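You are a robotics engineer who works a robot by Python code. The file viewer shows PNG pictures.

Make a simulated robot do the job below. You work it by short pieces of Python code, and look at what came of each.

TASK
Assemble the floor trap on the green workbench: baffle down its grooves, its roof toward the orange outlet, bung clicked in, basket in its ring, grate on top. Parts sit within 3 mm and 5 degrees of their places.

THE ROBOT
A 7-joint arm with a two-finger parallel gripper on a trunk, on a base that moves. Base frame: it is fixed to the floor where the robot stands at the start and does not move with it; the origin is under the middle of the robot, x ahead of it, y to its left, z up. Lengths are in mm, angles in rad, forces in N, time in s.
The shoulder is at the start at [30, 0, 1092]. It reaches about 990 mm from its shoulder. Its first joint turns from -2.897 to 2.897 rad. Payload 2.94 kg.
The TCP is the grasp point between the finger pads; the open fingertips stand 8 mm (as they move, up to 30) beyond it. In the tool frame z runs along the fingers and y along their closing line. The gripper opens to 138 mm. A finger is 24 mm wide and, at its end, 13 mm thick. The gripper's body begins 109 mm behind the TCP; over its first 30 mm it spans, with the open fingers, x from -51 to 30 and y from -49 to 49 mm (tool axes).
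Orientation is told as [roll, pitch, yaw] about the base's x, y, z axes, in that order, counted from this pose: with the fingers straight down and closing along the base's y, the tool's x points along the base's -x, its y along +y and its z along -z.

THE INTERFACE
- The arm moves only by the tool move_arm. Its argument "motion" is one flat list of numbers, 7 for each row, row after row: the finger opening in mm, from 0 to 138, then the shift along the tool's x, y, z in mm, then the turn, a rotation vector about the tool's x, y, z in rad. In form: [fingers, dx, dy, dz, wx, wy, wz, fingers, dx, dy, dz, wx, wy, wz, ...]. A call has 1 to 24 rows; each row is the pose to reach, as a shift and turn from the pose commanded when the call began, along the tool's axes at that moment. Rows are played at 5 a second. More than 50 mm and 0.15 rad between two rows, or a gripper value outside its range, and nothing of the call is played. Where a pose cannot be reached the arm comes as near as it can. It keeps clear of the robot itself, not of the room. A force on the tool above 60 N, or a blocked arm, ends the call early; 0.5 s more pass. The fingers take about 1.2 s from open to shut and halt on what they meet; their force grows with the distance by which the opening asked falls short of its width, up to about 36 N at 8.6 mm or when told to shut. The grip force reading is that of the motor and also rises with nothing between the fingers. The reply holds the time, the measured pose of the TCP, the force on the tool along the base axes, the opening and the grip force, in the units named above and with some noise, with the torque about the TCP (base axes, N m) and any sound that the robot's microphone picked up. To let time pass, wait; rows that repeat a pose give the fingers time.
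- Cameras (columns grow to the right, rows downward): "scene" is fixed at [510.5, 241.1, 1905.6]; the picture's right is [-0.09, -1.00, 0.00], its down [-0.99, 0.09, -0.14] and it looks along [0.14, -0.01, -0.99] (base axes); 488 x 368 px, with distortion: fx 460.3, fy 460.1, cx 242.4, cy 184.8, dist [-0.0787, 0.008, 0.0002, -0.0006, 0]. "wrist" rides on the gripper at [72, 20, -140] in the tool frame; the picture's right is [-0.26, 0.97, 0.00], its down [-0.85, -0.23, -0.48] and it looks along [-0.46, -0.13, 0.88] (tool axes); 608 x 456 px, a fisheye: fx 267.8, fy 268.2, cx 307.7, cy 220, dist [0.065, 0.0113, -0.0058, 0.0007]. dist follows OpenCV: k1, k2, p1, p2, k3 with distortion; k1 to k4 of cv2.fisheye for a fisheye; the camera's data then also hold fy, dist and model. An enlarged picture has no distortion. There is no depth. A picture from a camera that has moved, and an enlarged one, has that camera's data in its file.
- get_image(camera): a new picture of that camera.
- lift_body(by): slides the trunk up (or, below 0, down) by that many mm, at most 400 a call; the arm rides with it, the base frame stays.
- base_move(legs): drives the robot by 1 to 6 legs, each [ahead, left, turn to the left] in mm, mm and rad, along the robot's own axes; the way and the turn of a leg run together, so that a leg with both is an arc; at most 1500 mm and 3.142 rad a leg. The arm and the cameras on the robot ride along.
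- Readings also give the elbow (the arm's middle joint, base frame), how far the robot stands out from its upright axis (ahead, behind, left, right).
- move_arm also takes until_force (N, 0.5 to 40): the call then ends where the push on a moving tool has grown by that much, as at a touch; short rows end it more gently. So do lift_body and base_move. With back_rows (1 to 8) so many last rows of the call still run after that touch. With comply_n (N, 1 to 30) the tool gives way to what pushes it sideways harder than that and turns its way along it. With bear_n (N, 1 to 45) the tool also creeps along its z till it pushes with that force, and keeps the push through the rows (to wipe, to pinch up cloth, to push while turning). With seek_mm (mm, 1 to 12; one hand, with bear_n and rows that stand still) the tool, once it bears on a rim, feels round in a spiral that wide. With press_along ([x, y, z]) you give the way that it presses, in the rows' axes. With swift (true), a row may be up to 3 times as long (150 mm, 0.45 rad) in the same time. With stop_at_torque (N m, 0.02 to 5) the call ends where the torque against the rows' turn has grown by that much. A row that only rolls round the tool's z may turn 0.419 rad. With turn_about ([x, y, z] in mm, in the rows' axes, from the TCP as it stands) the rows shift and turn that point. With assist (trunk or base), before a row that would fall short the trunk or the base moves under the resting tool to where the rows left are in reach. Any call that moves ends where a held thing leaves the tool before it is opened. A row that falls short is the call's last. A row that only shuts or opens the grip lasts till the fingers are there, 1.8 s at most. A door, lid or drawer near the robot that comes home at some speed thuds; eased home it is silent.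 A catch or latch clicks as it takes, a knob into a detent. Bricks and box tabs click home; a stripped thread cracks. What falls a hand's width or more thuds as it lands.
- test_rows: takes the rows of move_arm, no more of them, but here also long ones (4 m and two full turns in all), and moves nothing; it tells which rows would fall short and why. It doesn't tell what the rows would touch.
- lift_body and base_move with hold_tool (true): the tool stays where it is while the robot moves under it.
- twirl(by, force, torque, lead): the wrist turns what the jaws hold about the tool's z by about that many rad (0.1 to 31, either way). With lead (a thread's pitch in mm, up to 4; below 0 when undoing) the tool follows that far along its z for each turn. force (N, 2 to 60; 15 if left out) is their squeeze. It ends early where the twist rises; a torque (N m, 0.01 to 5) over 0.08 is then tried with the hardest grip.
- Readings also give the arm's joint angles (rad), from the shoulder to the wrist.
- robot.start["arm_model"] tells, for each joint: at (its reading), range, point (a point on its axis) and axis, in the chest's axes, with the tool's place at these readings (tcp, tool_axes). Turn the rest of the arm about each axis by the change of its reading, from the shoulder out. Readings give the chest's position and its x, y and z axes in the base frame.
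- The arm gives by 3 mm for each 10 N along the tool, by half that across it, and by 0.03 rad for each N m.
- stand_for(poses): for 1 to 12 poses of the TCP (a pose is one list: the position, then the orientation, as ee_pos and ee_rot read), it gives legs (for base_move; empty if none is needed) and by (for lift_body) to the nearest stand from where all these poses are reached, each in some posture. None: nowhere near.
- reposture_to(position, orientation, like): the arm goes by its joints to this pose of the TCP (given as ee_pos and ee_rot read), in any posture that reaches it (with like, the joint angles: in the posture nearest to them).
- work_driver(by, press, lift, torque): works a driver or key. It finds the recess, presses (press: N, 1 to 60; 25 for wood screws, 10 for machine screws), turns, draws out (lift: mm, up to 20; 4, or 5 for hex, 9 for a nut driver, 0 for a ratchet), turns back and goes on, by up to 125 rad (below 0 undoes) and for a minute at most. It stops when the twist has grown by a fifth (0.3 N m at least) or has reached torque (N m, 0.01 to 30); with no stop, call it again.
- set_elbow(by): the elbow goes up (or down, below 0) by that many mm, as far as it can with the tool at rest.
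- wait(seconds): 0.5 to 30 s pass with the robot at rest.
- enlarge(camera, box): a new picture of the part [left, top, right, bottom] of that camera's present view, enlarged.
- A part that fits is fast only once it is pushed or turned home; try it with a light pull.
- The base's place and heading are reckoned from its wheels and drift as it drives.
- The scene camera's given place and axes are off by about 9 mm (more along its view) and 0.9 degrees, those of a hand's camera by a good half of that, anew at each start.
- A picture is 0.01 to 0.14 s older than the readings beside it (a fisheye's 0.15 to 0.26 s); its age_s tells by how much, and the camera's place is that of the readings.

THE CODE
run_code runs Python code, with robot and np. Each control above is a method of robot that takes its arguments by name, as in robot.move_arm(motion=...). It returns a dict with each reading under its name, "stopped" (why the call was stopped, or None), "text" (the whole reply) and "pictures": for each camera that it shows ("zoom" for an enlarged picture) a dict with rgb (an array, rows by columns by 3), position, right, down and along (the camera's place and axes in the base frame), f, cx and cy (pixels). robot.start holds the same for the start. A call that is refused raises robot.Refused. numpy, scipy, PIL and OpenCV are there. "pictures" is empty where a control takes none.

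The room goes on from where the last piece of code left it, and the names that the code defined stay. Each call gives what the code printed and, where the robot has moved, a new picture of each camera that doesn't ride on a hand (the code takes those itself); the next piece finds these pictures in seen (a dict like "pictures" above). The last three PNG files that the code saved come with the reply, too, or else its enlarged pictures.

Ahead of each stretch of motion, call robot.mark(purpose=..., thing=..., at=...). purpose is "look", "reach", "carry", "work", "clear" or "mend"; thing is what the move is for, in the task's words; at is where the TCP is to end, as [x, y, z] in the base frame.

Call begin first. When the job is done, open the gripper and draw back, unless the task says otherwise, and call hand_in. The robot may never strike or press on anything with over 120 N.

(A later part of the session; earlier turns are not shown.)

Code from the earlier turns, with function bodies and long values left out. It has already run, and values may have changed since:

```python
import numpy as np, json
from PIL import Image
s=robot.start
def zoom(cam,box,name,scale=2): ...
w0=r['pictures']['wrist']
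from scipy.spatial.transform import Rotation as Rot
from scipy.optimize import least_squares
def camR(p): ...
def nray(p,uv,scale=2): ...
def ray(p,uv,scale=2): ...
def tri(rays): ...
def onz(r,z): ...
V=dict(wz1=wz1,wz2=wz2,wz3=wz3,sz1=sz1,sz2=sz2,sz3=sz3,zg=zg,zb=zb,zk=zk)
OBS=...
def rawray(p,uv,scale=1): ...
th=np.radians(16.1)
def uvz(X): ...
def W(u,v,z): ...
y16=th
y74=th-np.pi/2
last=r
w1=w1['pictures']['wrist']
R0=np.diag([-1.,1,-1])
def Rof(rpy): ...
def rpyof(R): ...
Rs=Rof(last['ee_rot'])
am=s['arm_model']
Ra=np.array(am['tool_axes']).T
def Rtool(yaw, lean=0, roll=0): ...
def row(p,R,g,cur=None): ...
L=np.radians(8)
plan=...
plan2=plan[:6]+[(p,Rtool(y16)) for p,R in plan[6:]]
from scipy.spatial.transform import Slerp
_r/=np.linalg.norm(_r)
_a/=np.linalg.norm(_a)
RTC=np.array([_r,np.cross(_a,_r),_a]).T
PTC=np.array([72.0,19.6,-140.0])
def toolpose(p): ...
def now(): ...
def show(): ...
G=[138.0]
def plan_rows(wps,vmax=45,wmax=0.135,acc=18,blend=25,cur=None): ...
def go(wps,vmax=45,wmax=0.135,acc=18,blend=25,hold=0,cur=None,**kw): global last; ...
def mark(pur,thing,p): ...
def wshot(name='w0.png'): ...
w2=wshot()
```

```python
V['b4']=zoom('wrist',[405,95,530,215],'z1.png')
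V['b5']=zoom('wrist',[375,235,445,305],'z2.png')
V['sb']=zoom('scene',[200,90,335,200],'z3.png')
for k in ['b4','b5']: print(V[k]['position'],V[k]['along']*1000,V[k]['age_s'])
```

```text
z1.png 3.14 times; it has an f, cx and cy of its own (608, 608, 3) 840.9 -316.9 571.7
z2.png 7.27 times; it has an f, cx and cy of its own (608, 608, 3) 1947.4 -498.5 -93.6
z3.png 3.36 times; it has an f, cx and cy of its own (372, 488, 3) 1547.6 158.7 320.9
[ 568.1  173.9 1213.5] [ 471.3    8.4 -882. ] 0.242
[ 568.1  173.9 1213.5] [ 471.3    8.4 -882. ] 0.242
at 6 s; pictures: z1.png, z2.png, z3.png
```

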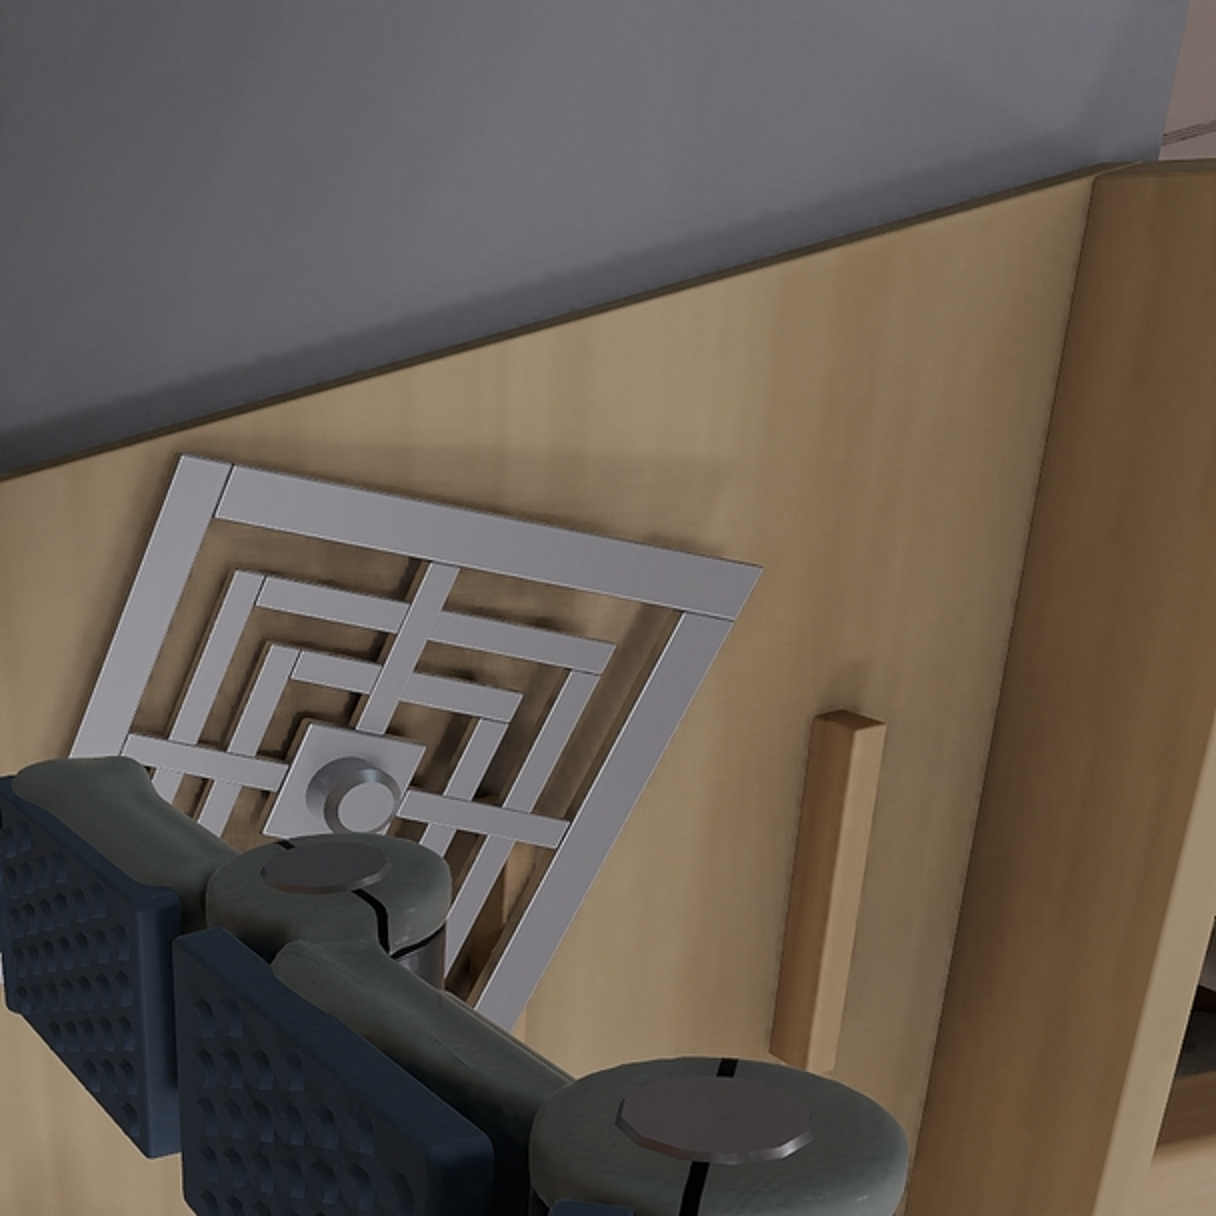

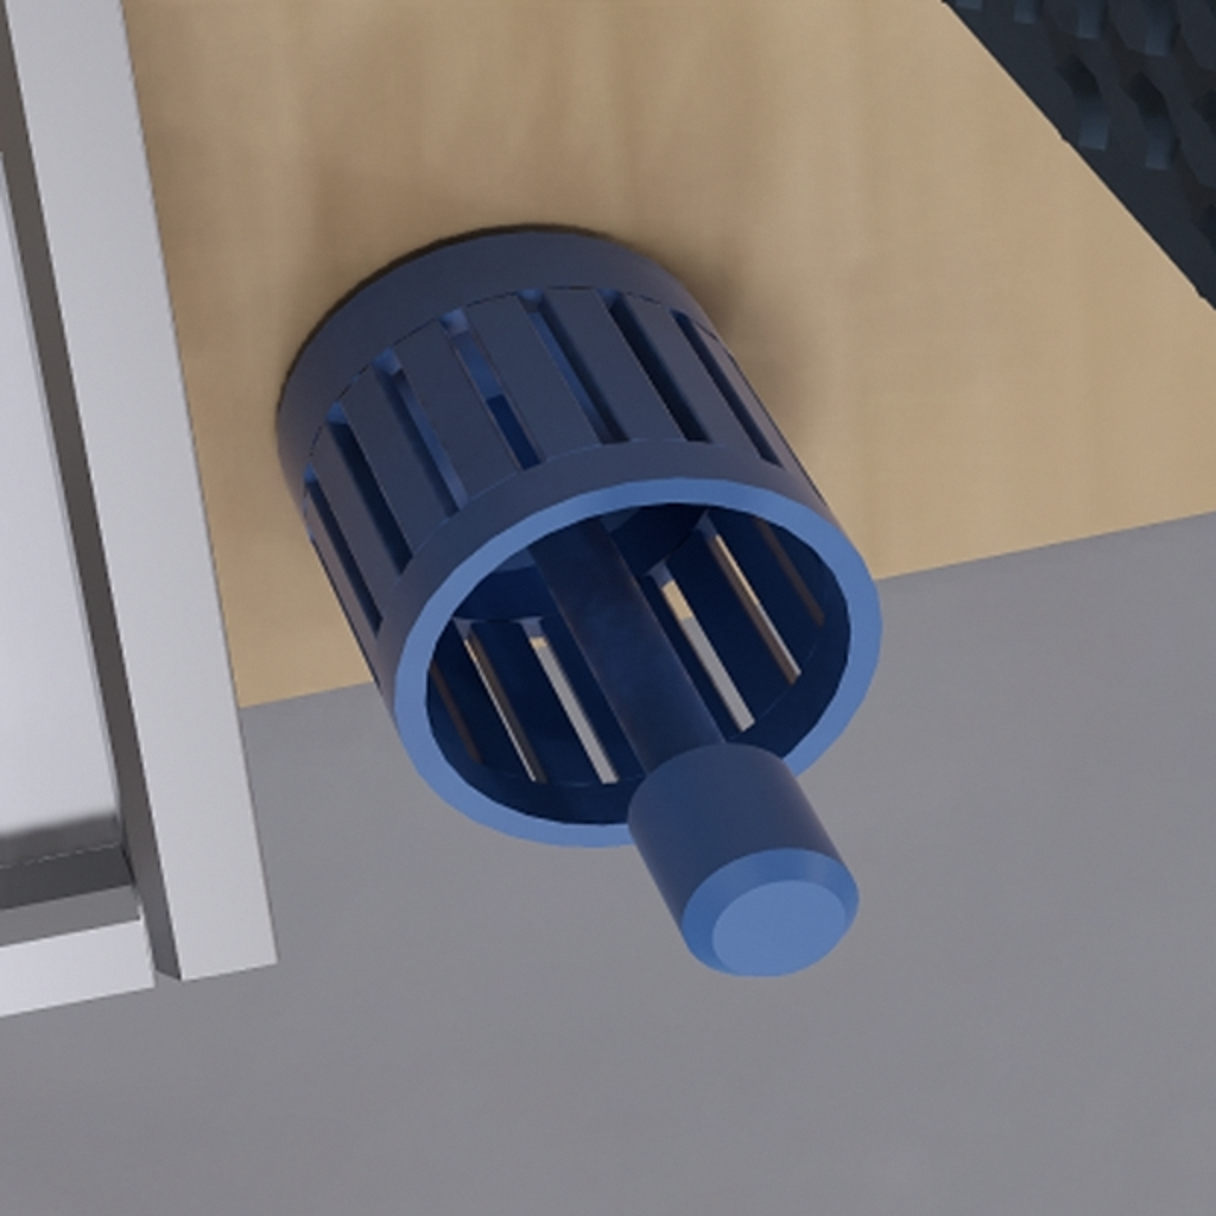

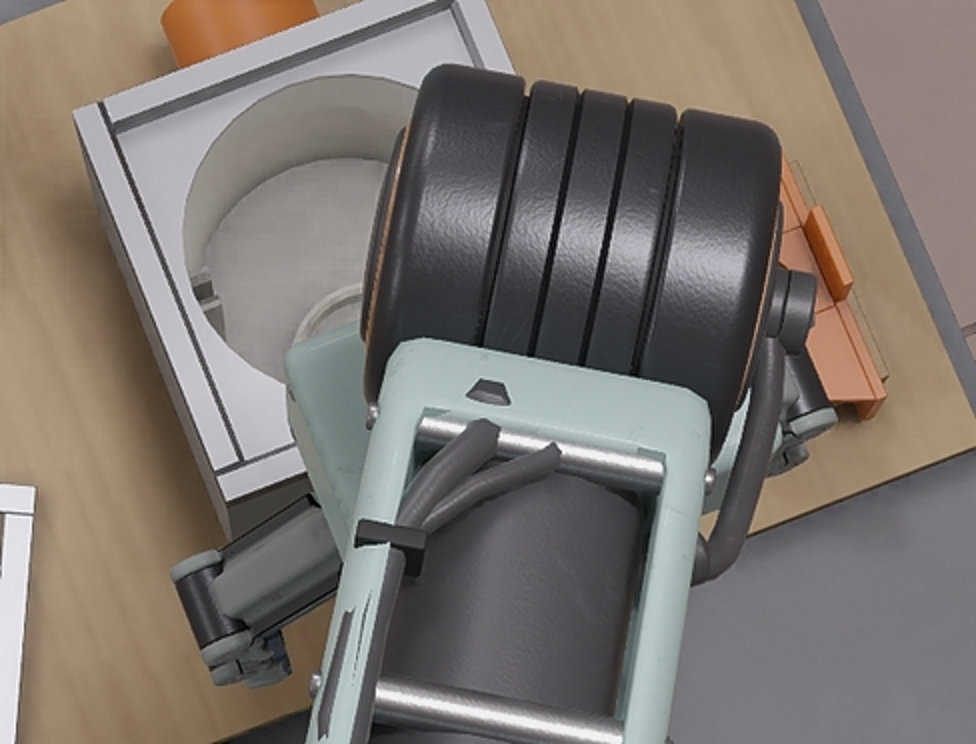

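```python
def add(view,d):
    for k,o in d.items():
        OBS[k]=[x for x in OBS.get(k,[]) if x[0]!=view]+[(view,*o)]
add('sz1',{'body_t_fl':(125,213),'body_t_fr':(560,47),'body_t_nr':(736,471)})
add('a2',{'body_t_nl':(440,527),'body_b_nl':(608,202),'body_t_fl':(706,923),'body_t_fr':(210,1020)})
add('b1',{'body_t_nr':(95,530),'body_t_nl':(1016,309),'body_t_fl':(1130,1008),'body_t_fr':(366,1156),'body_b_nr':(194,236),'body_b_nl':(878,59),'board_fr':(17,1098)})
add('wz1',{'board_fr':(501,888)})
del OBS['board_fr']
add('b3',{'board_nr':(117,185),'bf_e':(383,407),'bf_a':(834,596),'bf_b':(934,818),'bf_f':(758,1131),'body_t_nr':(1101,837)})
add('b4',{'g1':(181,456),'g2':(763,569),'gk':(366,806)})
add('b5',{'bask':(779,929),'body_t_fl':(277,963)})
add('b2',{'rail_fr':(190,671),'rail_fl':(1020,489),'rail_nr':(150,590),'rail_nl':(1002,398)})
add('sz3',{'rail_fr':(701,256),'rail_fl':(201,449),'rail_nr':(733,317),'rail_nl':(226,512)})
def grp(v):
    p=V[v]
    if p['position'][2]>1800: return 'scene'
    return tuple(np.round(p['position'],1))
G0=grp('wz1')
LEVEL=[['body_t_nr','body_t_nl','body_t_fl','body_t_fr'],['board_nr','body_b_nr','body_b_nl']]
VERT=[('body_t_nr','body_b_nr'),('body_t_nl','body_b_nl')]
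EXTRA=[]
def ba(verbose=True,sv=0.25,sr=0.02):
    global CAL,P
    names=[k for k in OBS if len({grp(o[0]) for o in OBS[k]})>1]
    gs=sorted({grp(o[0]) for k in names for o in OBS[k]}-{'scene'})
    X0=np.array([tri([ray(V[v],(a,b)) for v,a,b in OBS[k]])[0] for k in names])
    obs=[(i,v,nray(V[v],(a,b))) for i,k in enumerate(names) for v,a,b in OBS[k]]
    views={o[1] for o in obs}
    def unpack(x):
        c={'scene':x[:6],'mount':x[6:12],'g':{g:x[12+6*i:18+6*i] for i,g in enumerate(gs)}}
        return c,x[12+6*len(gs):].reshape(-1,3)
    def res(x):
        c,X=unpack(x);cp={v:campose(V[v],c) for v in views};out=[]
        for i,v,d in obs:
            o,R=cp[v];q=R.T@(X[i]-o);out+=list((q[:2]/q[2]-d[:2]/d[2])*V[v]['f']*2/1.2)
        out+=list(c['scene'][:3]/9)+list(c['scene'][3:]/0.8)+list(c['mount'][:3]/3)+list(c['mount'][3:]/0.35)
        for g in gs:
            sg=np.array([6,6,.5,.03,.03,.5]) if g==G0 else np.array([sv]*3+[sr]*3)
            out+=list(c['g'][g]/sg)
        D=dict(zip(names,X))
        for l in LEVEL:
            z=np.array([D[k][2] for k in l]);out+=list((z-z.mean())/0.1)
        for a,b in VERT: out+=list((D[a]-D[b])[:2]/0.3)
        for f in EXTRA: out+=list(f(c,D))
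        return np.array(out)
    x0=np.r_[np.zeros(12+6*len(gs)),X0.ravel()]
    so=least_squares(res,x0,loss='soft_l1',f_scale=2)
    CAL,X=unpack(so.x);P=dict(zip(names,X))
    sd=np.sqrt(np.diag(np.linalg.inv(so.jac.T@so.jac)));cs,Xs=unpack(sd)
    print('scene',CAL['scene'],'mount',CAL['mount'],'+-',cs['mount'])
    for g in gs: print(np.array(g),CAL['g'][g])
    rr=so.fun[:2*len(obs)].reshape(-1,2)*1.2;print('rms px',rr.std())
    if verbose:
        for i,k in enumerate(names): print(k,uvz(X[i]),'+-',Xs[i],[(o[1],round(float(np.linalg.norm(e)),1)) for o,e in zip(obs,rr) if o[0]==i and np.linalg.norm(e)>2])
def campose(p,c=None):
    c=c or CAL
    o=np.array(p['position'],float);R=camR(p)
    rv=lambda a:Rot.from_rotvec(np.radians(a)).as_matrix()
    if o[2]>1800: return o+c['scene'][:3],rv(c['scene'][3:])@R
    Rt=R@RTC.T;e=c['g'].get(tuple(np.round(o,1)),np.zeros(6))
    return o+Rt@c['mount'][:3]+e[:3],rv(e[3:])@Rt@rv(c['mount'][3:])@RTC
def cray(v,uv):
    p=V[v];o,R=campose(p);return o,R@nray(p,uv)
def proj(v,X):
    p=V[v];o,R=campose(p);q=(np.atleast_2d(X)-o)@R
    return (np.c_[q[:,0]/q[:,2]*p['f']+p['cx'],q[:,1]/q[:,2]*p['f']+p['cy']]+0.5)*2-0.5
ba()
```

```text
scene [ -6.22  -8.78 -13.82   0.15  -0.21   0.08] mount [-0.94  0.47 -1.17  0.48 -0.39  0.21] +- [2.9  2.87 3.   0.06 0.07 0.07]
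[ 193.3  261.5 1386.1] [ 0.92 -1.56  0.54  0.02 -0.04  0.13]
[ 251.1  499.7 1387.1] [ 0.05 -0.06  0.11 -0.   -0.01 -0.  ]
[ 568.1  173.9 1213.5] [-0.04  0.07 -0.25 -0.01  0.02  0.  ]
rms px 0.8593387103469721
board_nr [ 669.18 -202.1   867.93] +- [2.96 2.96 3.09] []
body_t_nr [723.04 -83.74 974.49] +- [2.93 2.91 3.06] [('wz3', 4.1)]
body_t_nl [722.92  47.54 974.39] +- [2.92 2.9  3.05] [('a2', 2.1)]
body_b_nr [723.09 -83.82 867.97] +- [2.94 2.92 3.09] []
body_b_nl [723.09  47.4  867.97] +- [2.94 2.92 3.09] []
bf_a [ 724.68 -128.87  902.98] +- [2.96 2.93 3.11] [('wz3', 2.1), ('sz2', 4.3)]
bf_b [ 753.42 -128.92  903.59] +- [2.96 2.93 3.11] []
bf_c [ 724.23 -164.    906.5 ] +- [2.97 2.94 3.11] []
bf_d [ 752.83 -163.92  906.26] +- [2.97 2.94 3.12] []
bf_e [ 690.56 -164.4   905.41] +- [2.96 2.94 3.11] []
bf_f [ 786.49 -163.91  906.43] +- [2.98 2.94 3.12] []
bf_hole [ 738.74 -144.37  904.9 ] +- [2.97 2.94 3.11] []
bf_tab [ 738.5  -164.88  929.59] +- [2.96 2.94 3.11] []
g1 [672.43 147.49 870.34] +- [2.94 2.92 3.06] []
g2 [718.35 245.6  884.97] +- [2.94 2.92 3.05] []
g3 [817.07 199.28 885.15] +- [2.97 2.92 3.09] []
g4 [770.74 101.17 871.11] +- [2.97 2.92 3.1 ] []
gk [743.9  172.04 889.76] +- [2.94 2.92 3.06] []
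bung [905.2  246.69 895.14] +- [2.98 2.92 3.11] [('a1', 2.1)]
bask [891.19  96.77 947.34] +- [2.94 2.91 3.07] [('wz2', 2.0)]
body_t_fl [854.09  47.51 974.45] +- [2.95 2.91 3.06] []
body_t_fr [854.53 -83.62 974.45] +- [2.97 2.91 3.06] []
rail_fr [804.82 -63.08 930.53] +- [2.96 2.91 3.12] []
rail_fl [804.23  27.25 931.24] +- [2.95 2.91 3.11] []
rail_nr [792.81 -63.95 931.31] +- [2.96 2.91 3.12] []
rail_nl [792.53  27.33 931.29] +- [2.95 2.91 3.11] []
at 6 s; pictures: none, as the robot has not moved
```

```python
mark('reach','baffle',W(738.5,-166,990))
go([(W(728,-152,1035),Rtool(y16),50),(W(738.5,-166,990),Rtool(y16),36)])
w3=wshot()
V['c1']=zoom('wrist',[255,150,365,270],'z1.png')
V['c2']=zoom('wrist',[345,140,560,370],'z2.png')
```

```text
7 rows; clock 7.6
TCP uvz [ 740.48 -166.51  991.78] rpy deg [ 0.18 -0.35 16.07] gap 35.7 grip 0.1 F uvz [-0.5 -1.   0.3] T [-0.01  0.04  0.  ] stopped None
z1.png 4.94 times; it has an f, cx and cy of its own (608, 608, 3) 1321.8 291.9 355.9
z2.png 1.80 times; it has an f, cx and cy of its own (608, 608, 3) 482.7 -68.0 201.1
at 8 s; pictures: scene, w0.png, z1.png, z2.png
```

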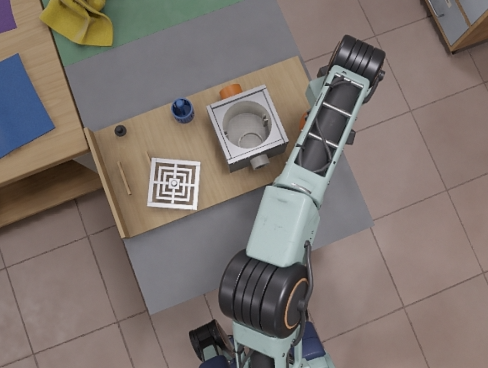

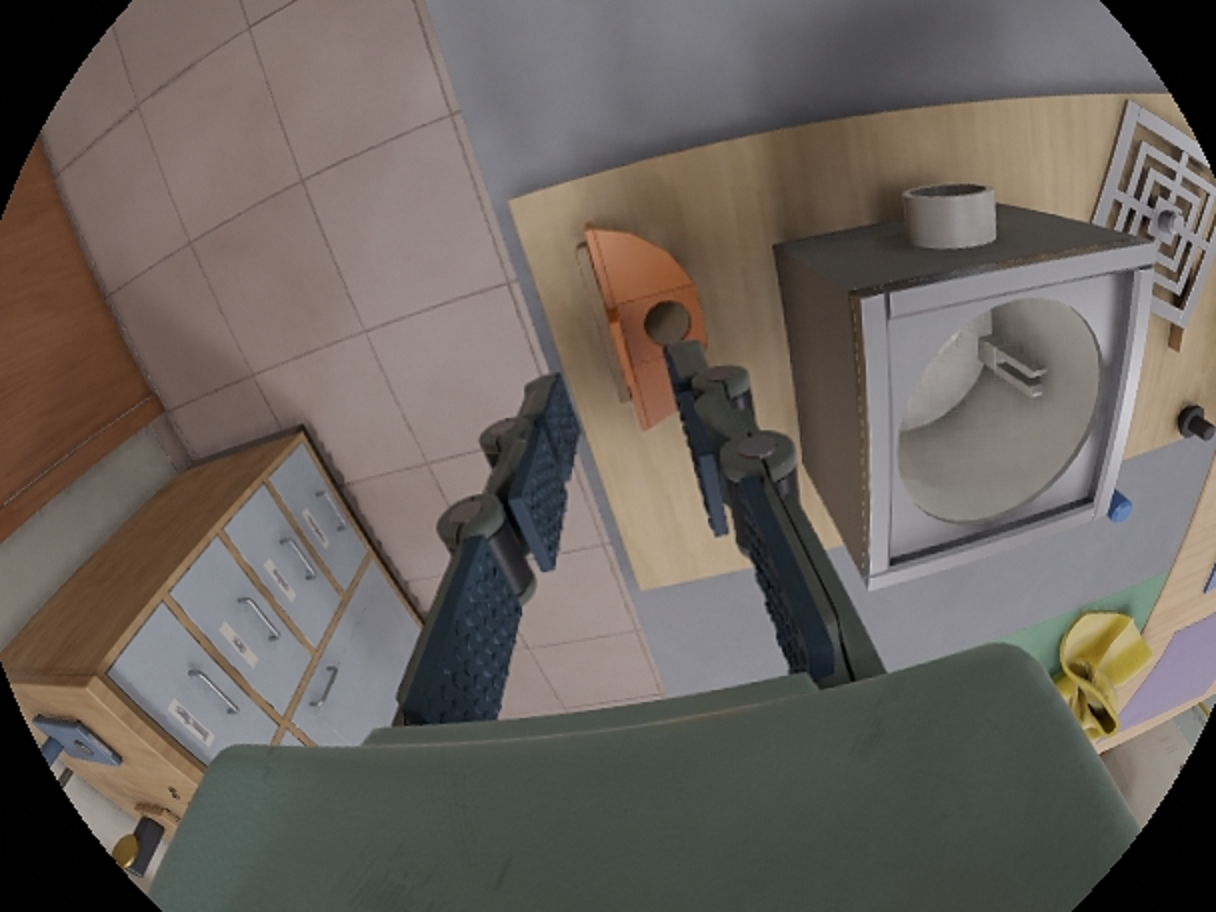

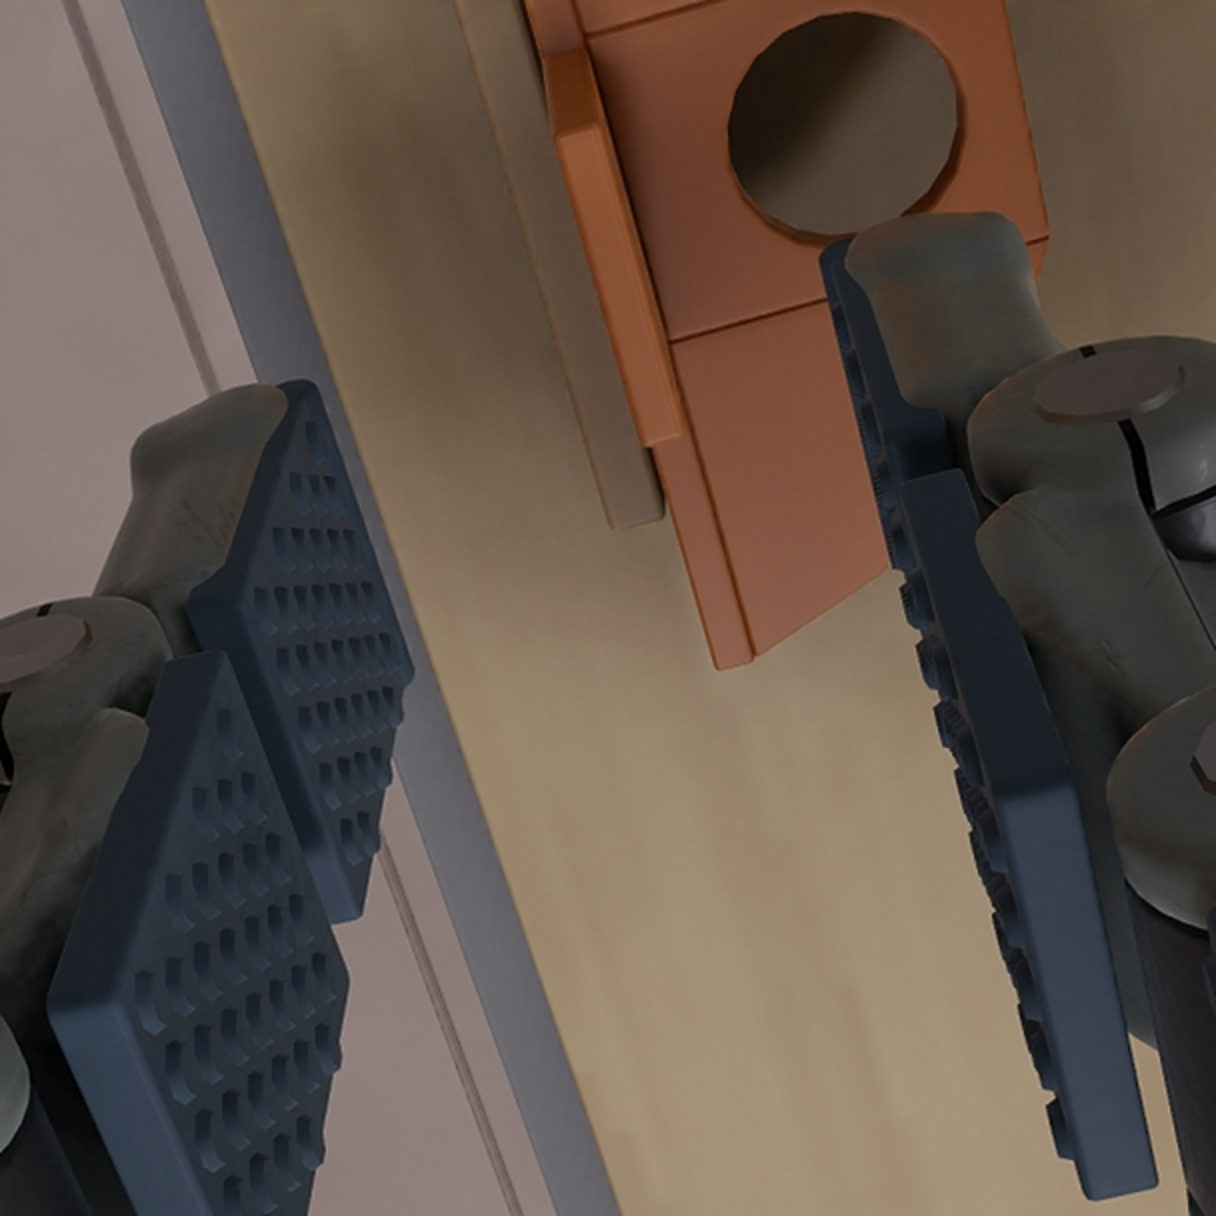

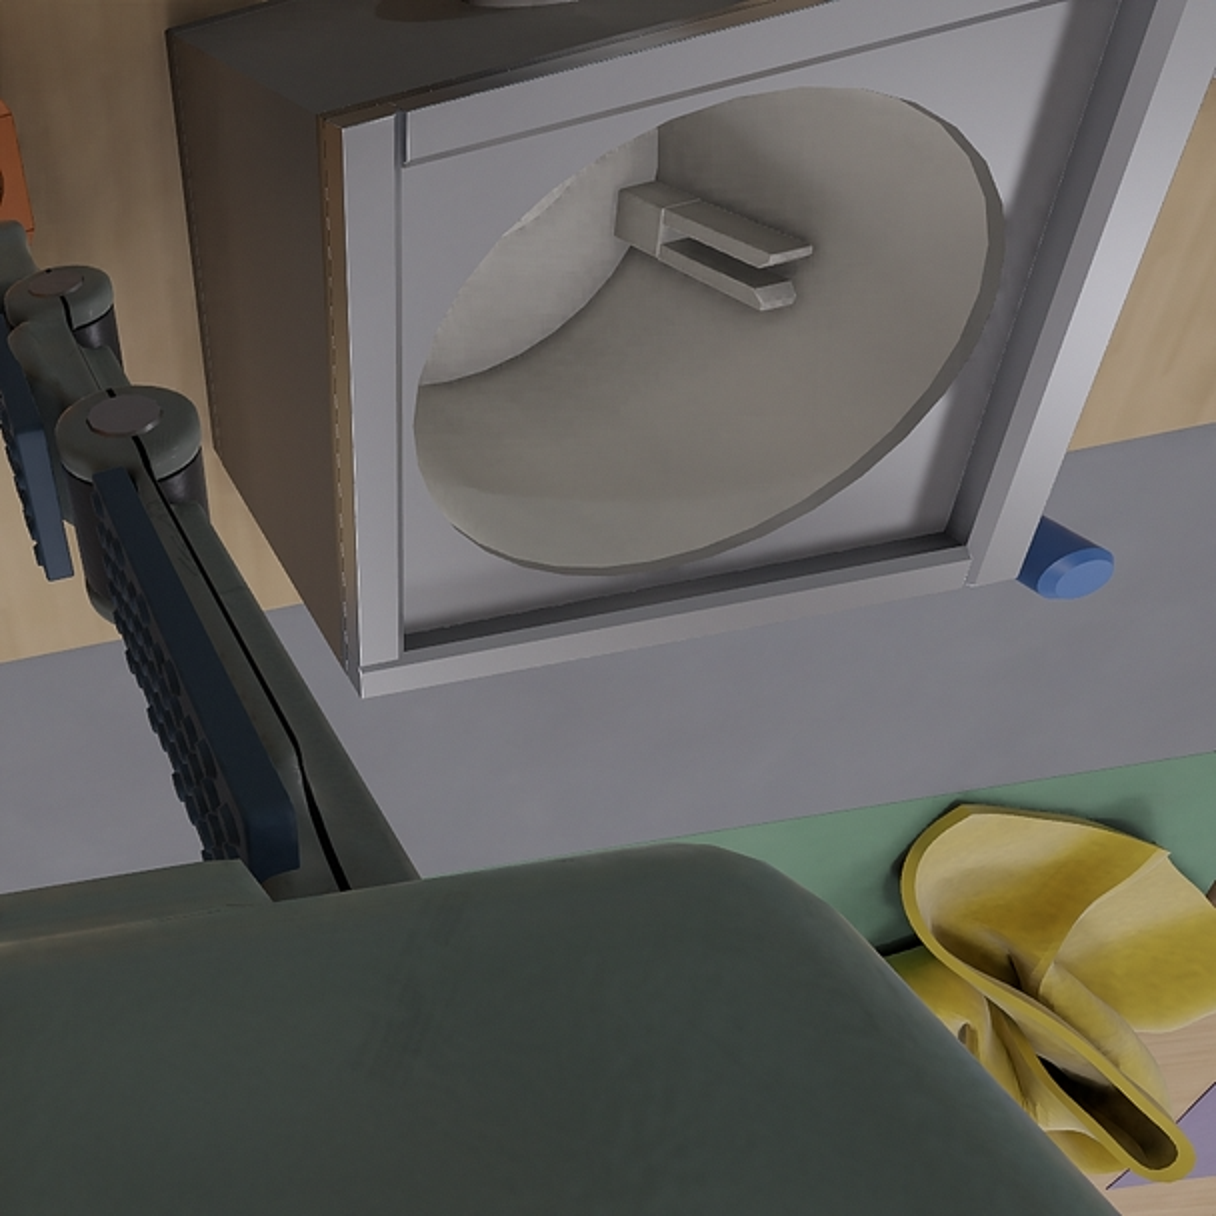

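```python
V['c3']=zoom('wrist',[248,92,372,222],'z1.png')
V['c4']=zoom('wrist',[478,155,532,208],'z2.png')
V['c5']=zoom('wrist',[215,155,405,345],'z3.png')
```

```text
z1.png 4.33 times; it has an f, cx and cy of its own (608, 608, 3) 1159.4 292.8 598.9
z2.png 6.68 times; it has an f, cx and cy of its own (608, 608, 3) 1789.8 -1278.3 621.6
z3.png 2.90 times; it has an f, cx and cy of its own (608, 608, 3) 777.8 296.0 203.0
at 8 s; pictures: z1.png, z2.png, z3.png
```

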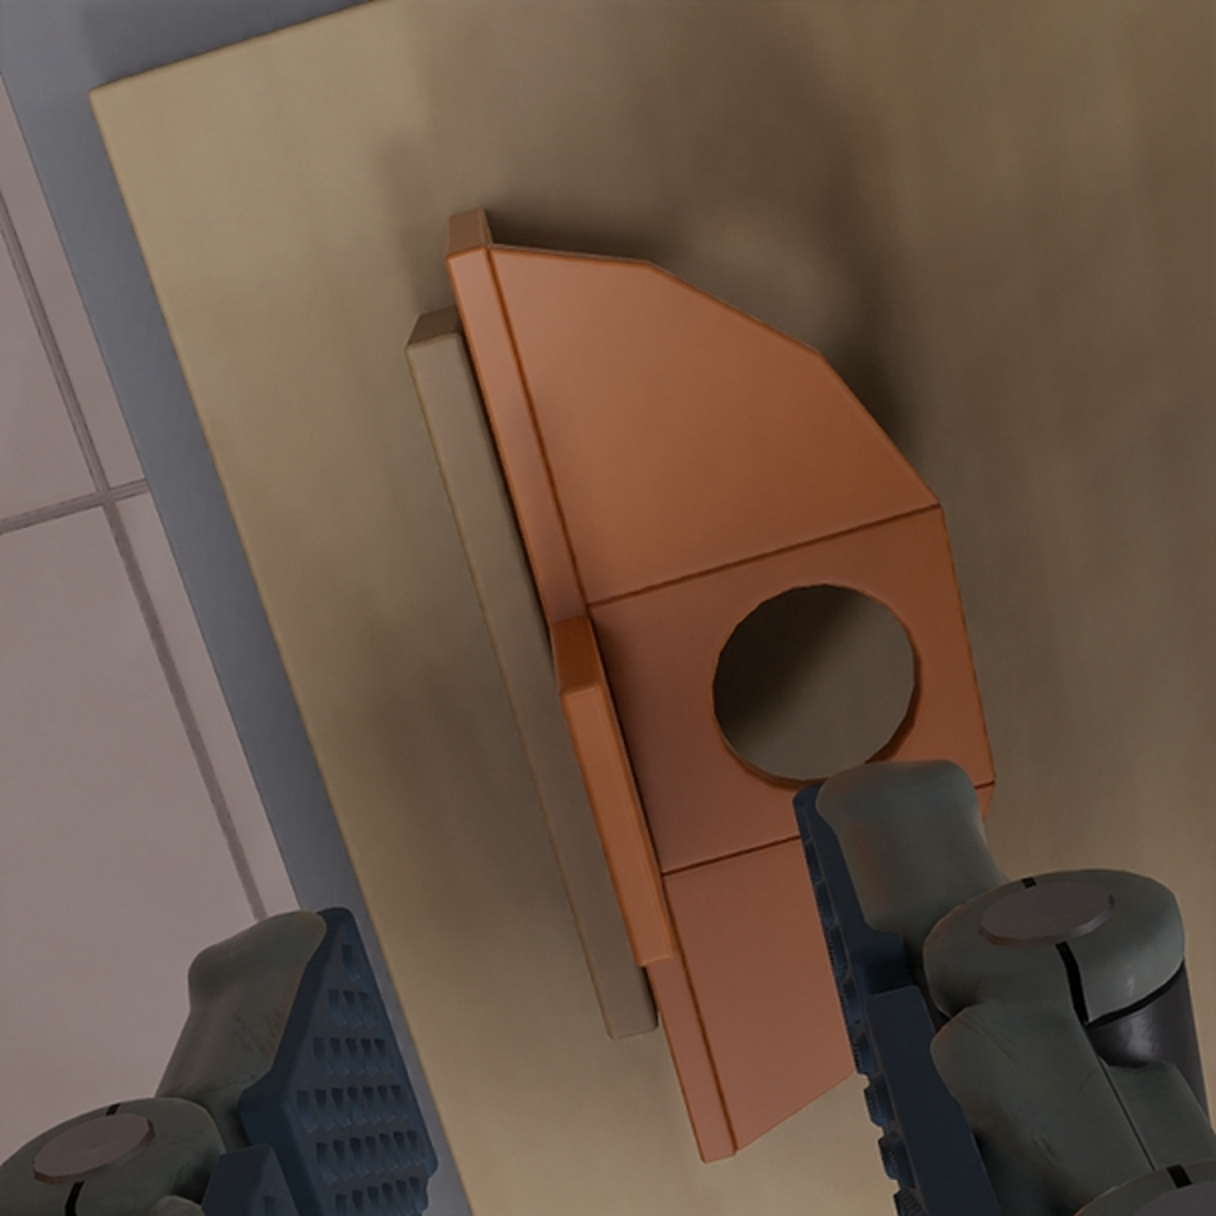

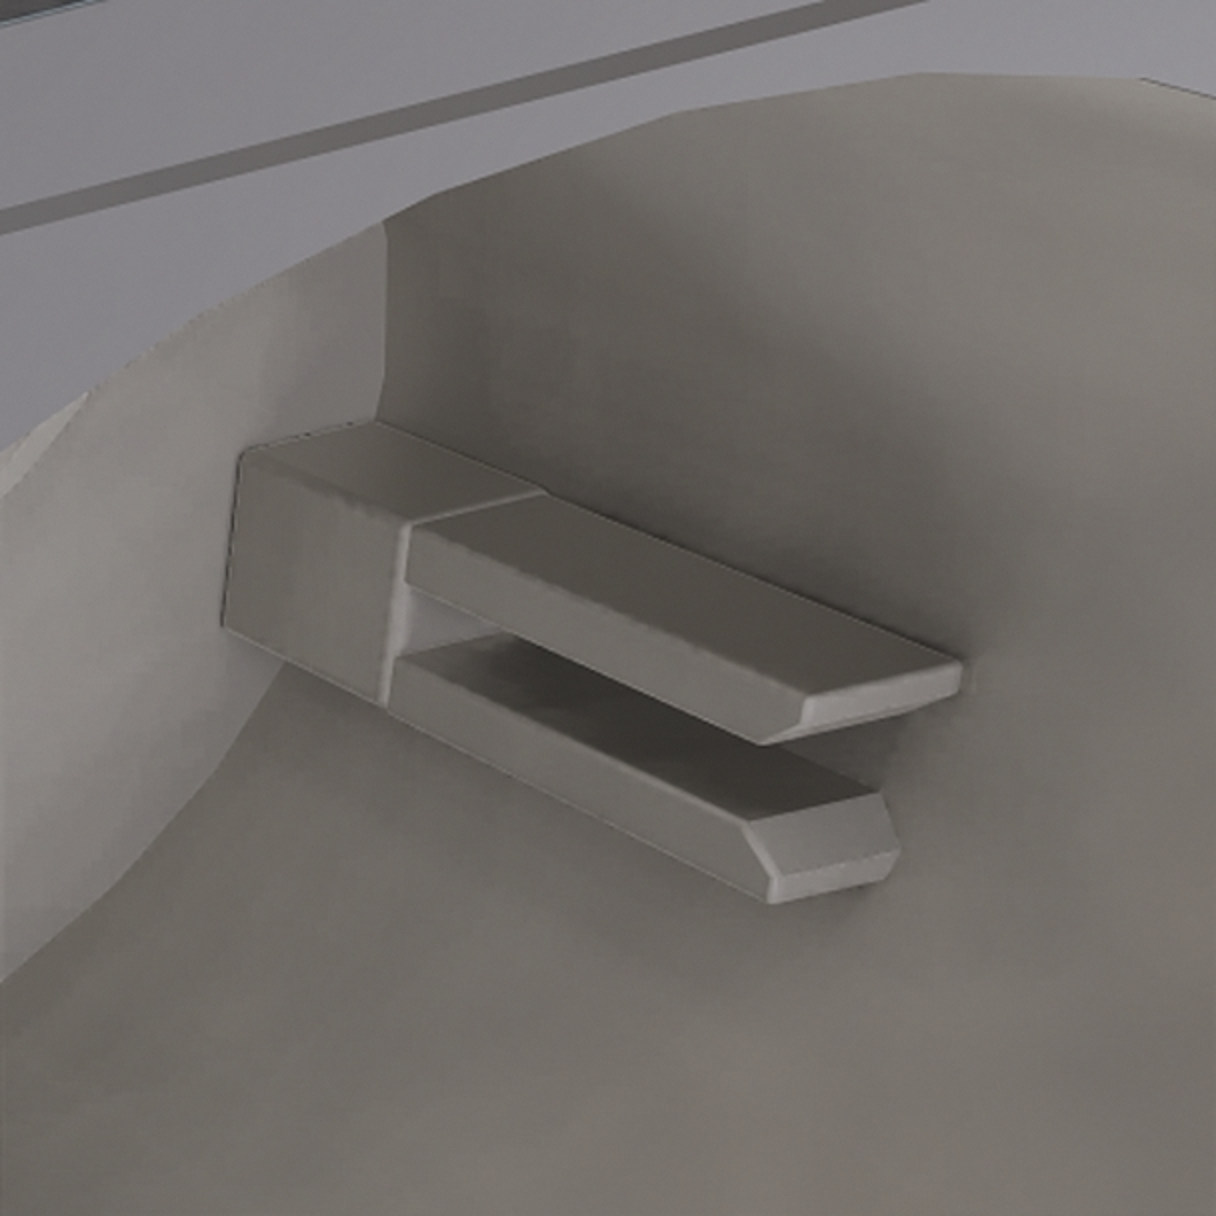

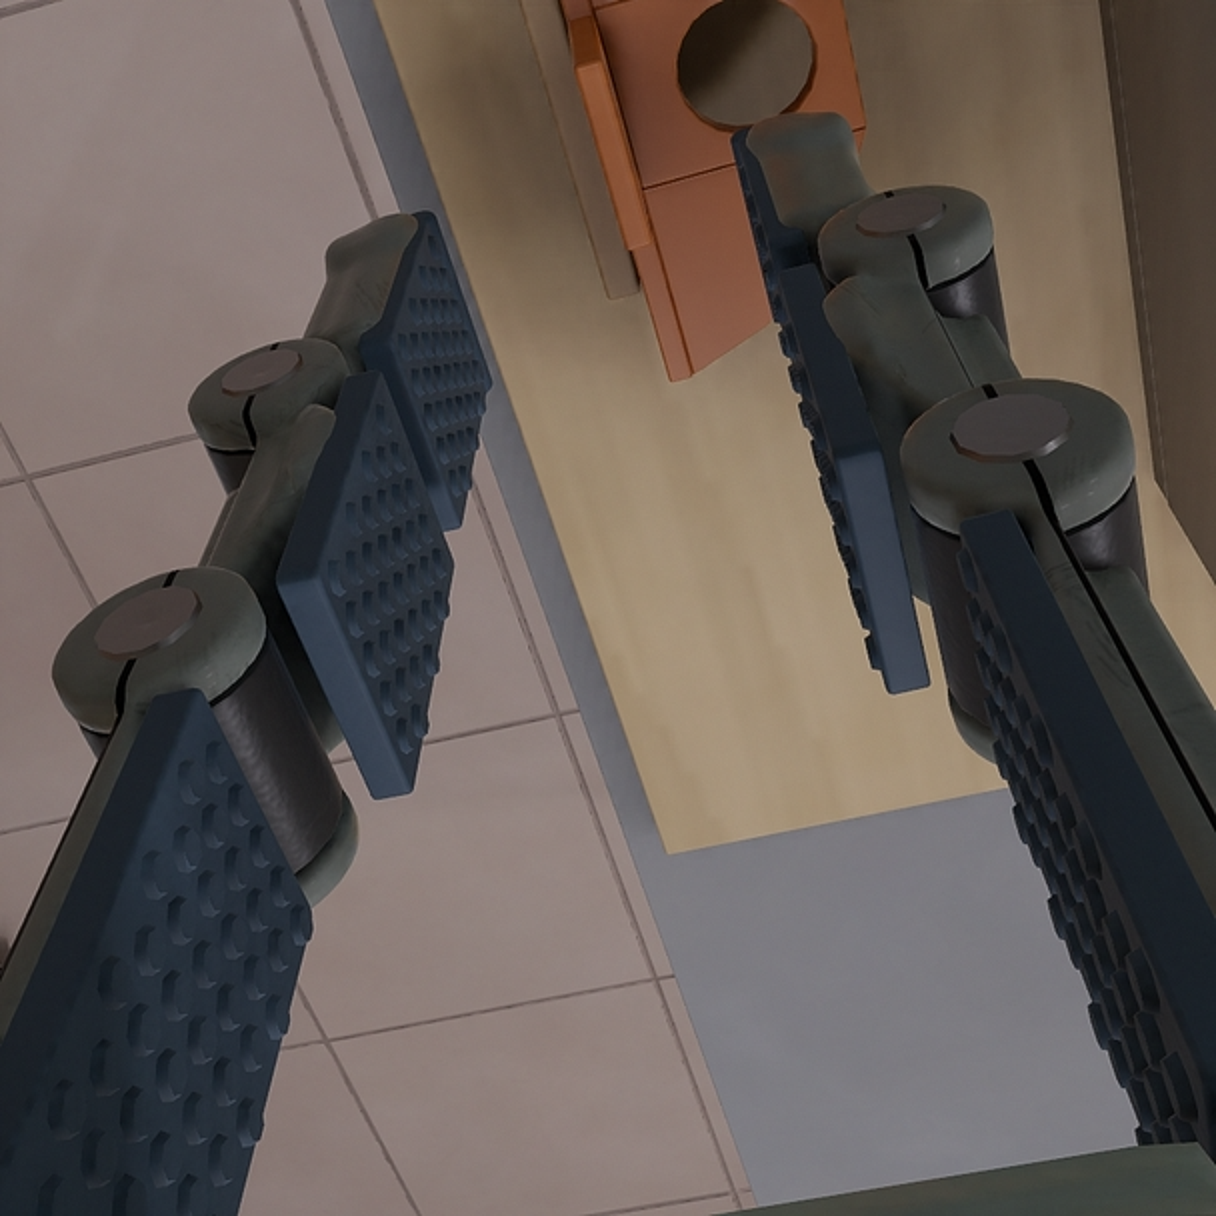

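```python
add('c3',{'board_nr':(89,93),'bf_e':(487,248),'bf_a':(941,505),'bf_b':(995,782),'bf_f':(737,1154),'bf_c':(586,606),'bf_d':(663,875),'bf_tab':(618,823),'bf_hole':(817,686)})
add('c2',{'body_t_nr':(341,127),'body_b_nr':(168,30),'body_t_fr':(363,698),'bask':(1084,577)})
add('sz2',{'bf_a':(297,491)})
add('wz3',{'bf_a':(722,580)})
add('c4',{'gl_far_cham':(749,821),'gl_far_top':(770,904),'gl_near_top':(806,696)})
add('b2',{'gl_far_cham':(979,452),'gl_far_top':(989,502),'gl_near_top':(965,396)})
ba()
def tray(v,uv):
    # ray in the tool frame
    return PTC+CAL['mount'][:3],Rot.from_rotvec(np.radians(CAL['mount'][3:])).as_matrix()@RTC@nray(V[v],uv)
def sl(v,uv):
    d=tray(v,uv)[1];return d[:2]/d[2]
np.set_printoptions(precision=4)
F={'Ltip_n':('c1',(316,383)),'Ltip_f':('c1',(414,672)),'Rtip_n':('c1',(819,252)),'Lprox_n':('c1',(240,607)),'Lprox_f':('c1',(362,917)),
'Ldisc':('c5',(261,371)),'Rdisc':('c5',(900,213)),'Ldisc2':('c5',(146,621)),'Rdisc2':('c5',(1010,424)),
'Ltip_n124':('b3',(598,556)),'Ltip_f124':('b3',(775,915)),'Lprox_n124':('b3',(352,893)),'Rtip_f124':('b4',(6,1010)),'Rprox_f124':('b4',(146,1160))}
SL={k:sl(*v) for k,v in F.items()}
for k in SL:print(k,SL[k])
for a,b,g in [('Ltip_n','Rtip_n',35.7),('Ltip_f124','Rtip_f124',123.9)]:
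    D=g/(SL[b][1]-SL[a][1]);print(a,'depth',D,'cam y',-(SL[a][1]+SL[b][1])/2*D)
    sfx='124' if g>100 else ''
    print(' width',(SL['Ltip_n'+sfx][0]-SL['Ltip_f'+sfx][0])*D,'cam x',-(SL['Ltip_n'+sfx][0]+SL['Ltip_f'+sfx][0])/2*D)
np.set_printoptions(precision=2)
```

```text
scene [ -6.69  -7.77 -13.73   0.08  -0.27   0.28] mount [-0.86  0.28 -1.56  0.56 -0.37  0.01] +- [2.89 2.86 3.06 0.05 0.07 0.06]
[ 193.3  261.5 1386.1] [ 1.77 -1.87  0.66  0.03 -0.06  0.13]
[ 251.1  499.7 1387.1] [-0.05 -0.17  0.03 -0.01  0.   -0.01]
[ 568.1  173.9 1213.5] [ 0.56  0.78  0.05  0.01 -0.    0.01]
[ 682.3   43.6 1131.4] [-0.42 -0.29 -0.24 -0.02  0.02 -0.  ]
rms px 0.8711535865310822
board_nr [ 670.75 -201.88  869.02] +- [2.93 2.9  3.11] []
body_t_nr [724.04 -83.24 975.36] +- [2.91 2.88 3.09] [('wz3', 5.0), ('c2', 2.5)]
body_t_nl [723.44  47.99 975.28] +- [2.91 2.88 3.09] [('a2', 2.4)]
body_b_nr [724.11 -83.25 869.1 ] +- [2.92 2.88 3.11] [('c2', 2.8)]
body_b_nl [723.58  47.78 869.07] +- [2.92 2.88 3.1 ] []
bf_a [ 725.69 -128.18  904.69] +- [2.92 2.88 3.1 ] []
bf_b [ 754.49 -128.21  904.85] +- [2.92 2.88 3.11] [('sz2', 2.1)]
bf_c [ 725.48 -163.56  907.57] +- [2.92 2.89 3.12] []
bf_d [ 754.33 -163.29  907.32] +- [2.93 2.89 3.12] []
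bf_e [ 691.82 -163.84  906.74] +- [2.92 2.89 3.11] []
bf_f [ 788.15 -163.42  907.19] +- [2.93 2.88 3.12] [('sz2', 3.0)]
bf_hole [ 739.58 -143.61  906.32] +- [2.92 2.88 3.11] []
bf_tab [ 739.59 -164.28  930.75] +- [2.92 2.88 3.11] []
g1 [672.68 147.58 871.13] +- [2.93 2.89 3.1 ] []
g2 [718.23 245.81 885.63] +- [2.94 2.89 3.09] []
g3 [817.04 199.87 885.86] +- [2.96 2.88 3.13] []
g4 [771.07 101.63 871.96] +- [2.95 2.89 3.13] []
gk [744.   172.39 890.52] +- [2.93 2.88 3.1 ] []
bung [904.98 247.58 895.74] +- [2.96 2.88 3.15] [('wz2', 2.0), ('a1', 2.1)]
bask [891.4   97.77 948.18] +- [2.91 2.87 3.1 ] [('wz2', 2.2)]
body_t_fl [854.52  48.44 975.33] +- [2.92 2.88 3.09] []
body_t_fr [855.46 -82.63 975.35] +- [2.92 2.88 3.09] []
rail_fr [805.65 -62.29 931.62] +- [2.93 2.88 3.14] []
rail_fl [804.75  27.96 932.22] +- [2.93 2.88 3.14] []
rail_nr [793.65 -63.2  932.41] +- [2.93 2.88 3.15] []
rail_nl [793.06  28.   932.28] +- [2.93 2.88 3.14] []
gl_far_cham [801.8   24.75 928.73] +- [2.91 2.88 3.1 ] []
gl_far_top [806.19  24.55 931.54] +- [2.91 2.88 3.1 ] []
gl_near_top [792.39  24.4  931.43] +- [2.91 2.88 3.09] []
Ltip_n [-0.3561 -0.2171]
Ltip_f [-0.4931 -0.2175]
Rtip_n [-0.3549 -0.0085]
Lprox_n [-0.4443 -0.2796]
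Lprox_f [-0.607  -0.2768]
Ldisc [-0.4404 -0.3771]
Rdisc [-0.439   0.0915]
Ldisc2 [-0.6277 -0.5472]
Rdisc2 [-0.6246  0.1414]
Ltip_n124 [-0.3886 -0.5231]
Ltip_f124 [-0.5427 -0.5232]
Lprox_n124 [-0.4935 -0.6704]
Rtip_f124 [-0.5421  0.2745]
Rprox_f124 [-0.6797  0.3567]
Ltip_n depth 171.11836252870597 cam y 19.30639985581205
 width 23.447772283689265 cam x 72.65384288406307
Ltip_f124 depth 155.31926244740046 cam y 19.31330357527739
 width 23.927187508641538 cam x 72.32635206192577
at 8 s; pictures: none, as the robot has not moved
```

```python
EXTRA[:]=[lambda c,D:(c['mount'][:3]-np.array([0.2,-0.3,-0.8]))/np.array([0.6,0.3,1.0])]
ba(False,sv=0.5,sr=0.04)
for k in P:
    if k[:2]=='bf' or k[:4]=='body':print(k,uvz(P[k]))
mid=uvz((P['bf_c']+P['bf_d']+P['bf_e']+P['bf_f'])/4)
tg=W(mid[0],mid[1]-3.7,mid[2]+4+30);print(uvz(tg))
yb=th+np.radians(0.3)
mark('reach','baffle',tg)
go([(tg,Rtool(yb),24)],vmax=20,acc=10)
V['d1']=zoom('wrist',[240,120,390,300],'z1.png')
```

```text
scene [ -7.06  -9.12 -14.77   0.12  -0.23   0.26] mount [ 0.16 -0.29 -0.86  0.51 -0.35  0.03] +- [0.59 0.3  0.95 0.07 0.07 0.09]
[ 193.3  261.5 1386.1] [ 1.98 -2.5   0.59  0.02 -0.05  0.15]
[ 251.1  499.7 1387.1] [ 0.02 -0.29  0.14 -0.02 -0.   -0.02]
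[ 568.1  173.9 1213.5] [ 0.56  0.72 -0.15 -0.01  0.02  0.02]
[ 682.3   43.6 1131.4] [-0.58 -0.27 -0.53 -0.04  0.04 -0.  ]
rms px 0.8475705820434185
body_t_nr [722.73 -83.69 974.41]
body_t_nl [722.18  47.49 974.33]
body_b_nr [722.76 -83.65 868.12]
body_b_nl [722.29  47.32 868.09]
bf_a [ 724.33 -128.57  903.71]
bf_b [ 753.12 -128.6   903.85]
bf_c [ 724.11 -163.94  906.56]
bf_d [ 752.95 -163.68  906.29]
bf_e [ 690.47 -164.21  905.75]
bf_f [ 786.77 -163.82  906.14]
bf_hole [ 738.21 -144.    905.31]
bf_tab [ 738.23 -164.68  929.72]
body_t_fl [853.18  47.9  974.38]
body_t_fr [854.02 -83.11 974.39]
[ 738.57 -167.61  940.18]
5 rows; clock 8.9
TCP uvz [ 736.93 -167.88  939.33] rpy deg [-0.14  0.09 16.34] gap 24.0 grip 0.1 F uvz [0.85 0.07 0.  ] T [ 0.   -0.02  0.01] stopped None
z1.png 3.19 times; it has an f, cx and cy of its own (608, 608, 3) 854.6 278.0 339.8
at 9 s; pictures: scene, z1.png
```

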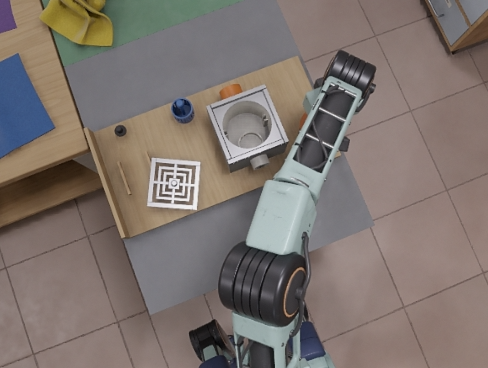

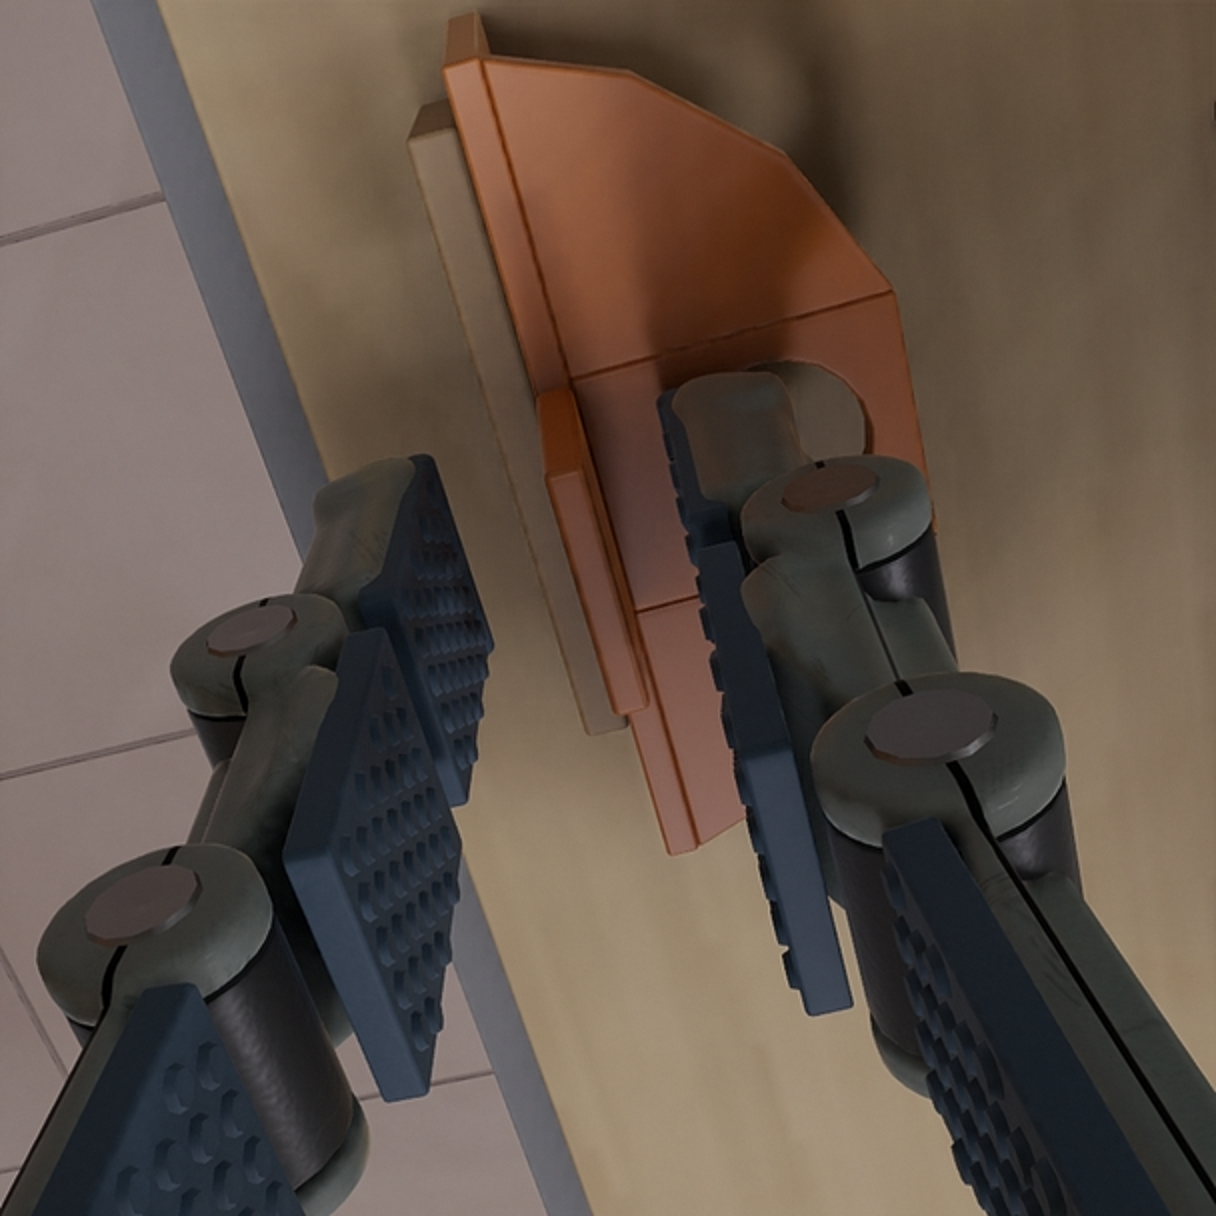

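```python
add('d1',{'bf_e':(481,59),'bf_a':(893,291),'bf_f':(697,848),'bf_c':(571,380),'bf_d':(635,612),'bf_tab':(599,590)})
ba(False,sv=0.5,sr=0.04)
mid=uvz((P['bf_c']+P['bf_d']+P['bf_e']+P['bf_f'])/4);print(mid)
tg=W(mid[0],mid[1]-3.7,mid[2]+3.5+30)
mark('reach','baffle',tg)
rw=row(tg,Rtool(yb),14)
last=robot.move_arm(motion=rw+[0.0]+rw[1:]);G[0]=0;show()
V['e1']=zoom('wrist',[240,120,390,300],'z1.png')
```

```text
scene [ -6.96  -9.44 -14.84   0.14  -0.19   0.19] mount [ 0.16 -0.29 -0.87  0.47 -0.31  0.09] +- [0.59 0.3  0.95 0.07 0.07 0.08]
[ 193.3  261.5 1386.1] [ 1.63 -2.42  0.52  0.02 -0.05  0.15]
[ 251.1  499.7 1387.1] [-0.   -0.17  0.15 -0.01 -0.   -0.02]
[ 568.1  173.9 1213.5] [ 0.24  0.52 -0.6  -0.01  0.03  0.01]
[ 680.1   42.  1079.4] [ 0.61  0.29  0.99  0.01 -0.01  0.02]
[ 682.3   43.6 1131.4] [-1.12 -0.62 -1.18 -0.05  0.04 -0.01]
rms px 0.836917427170456
[ 737.85 -164.1   905.24]
TCP uvz [ 736.83 -167.87  939.23] rpy deg [-0.14  0.09 16.34] gap 3.9 grip 33.9 F uvz [-0.18 -0.26  0.6 ] T [-0.02  0.02 -0.01] stopped None
z1.png 3.19 times; it has an f, cx and cy of its own (608, 608, 3) 854.6 278.0 339.8
at 10 s; pictures: scene, z1.png
```

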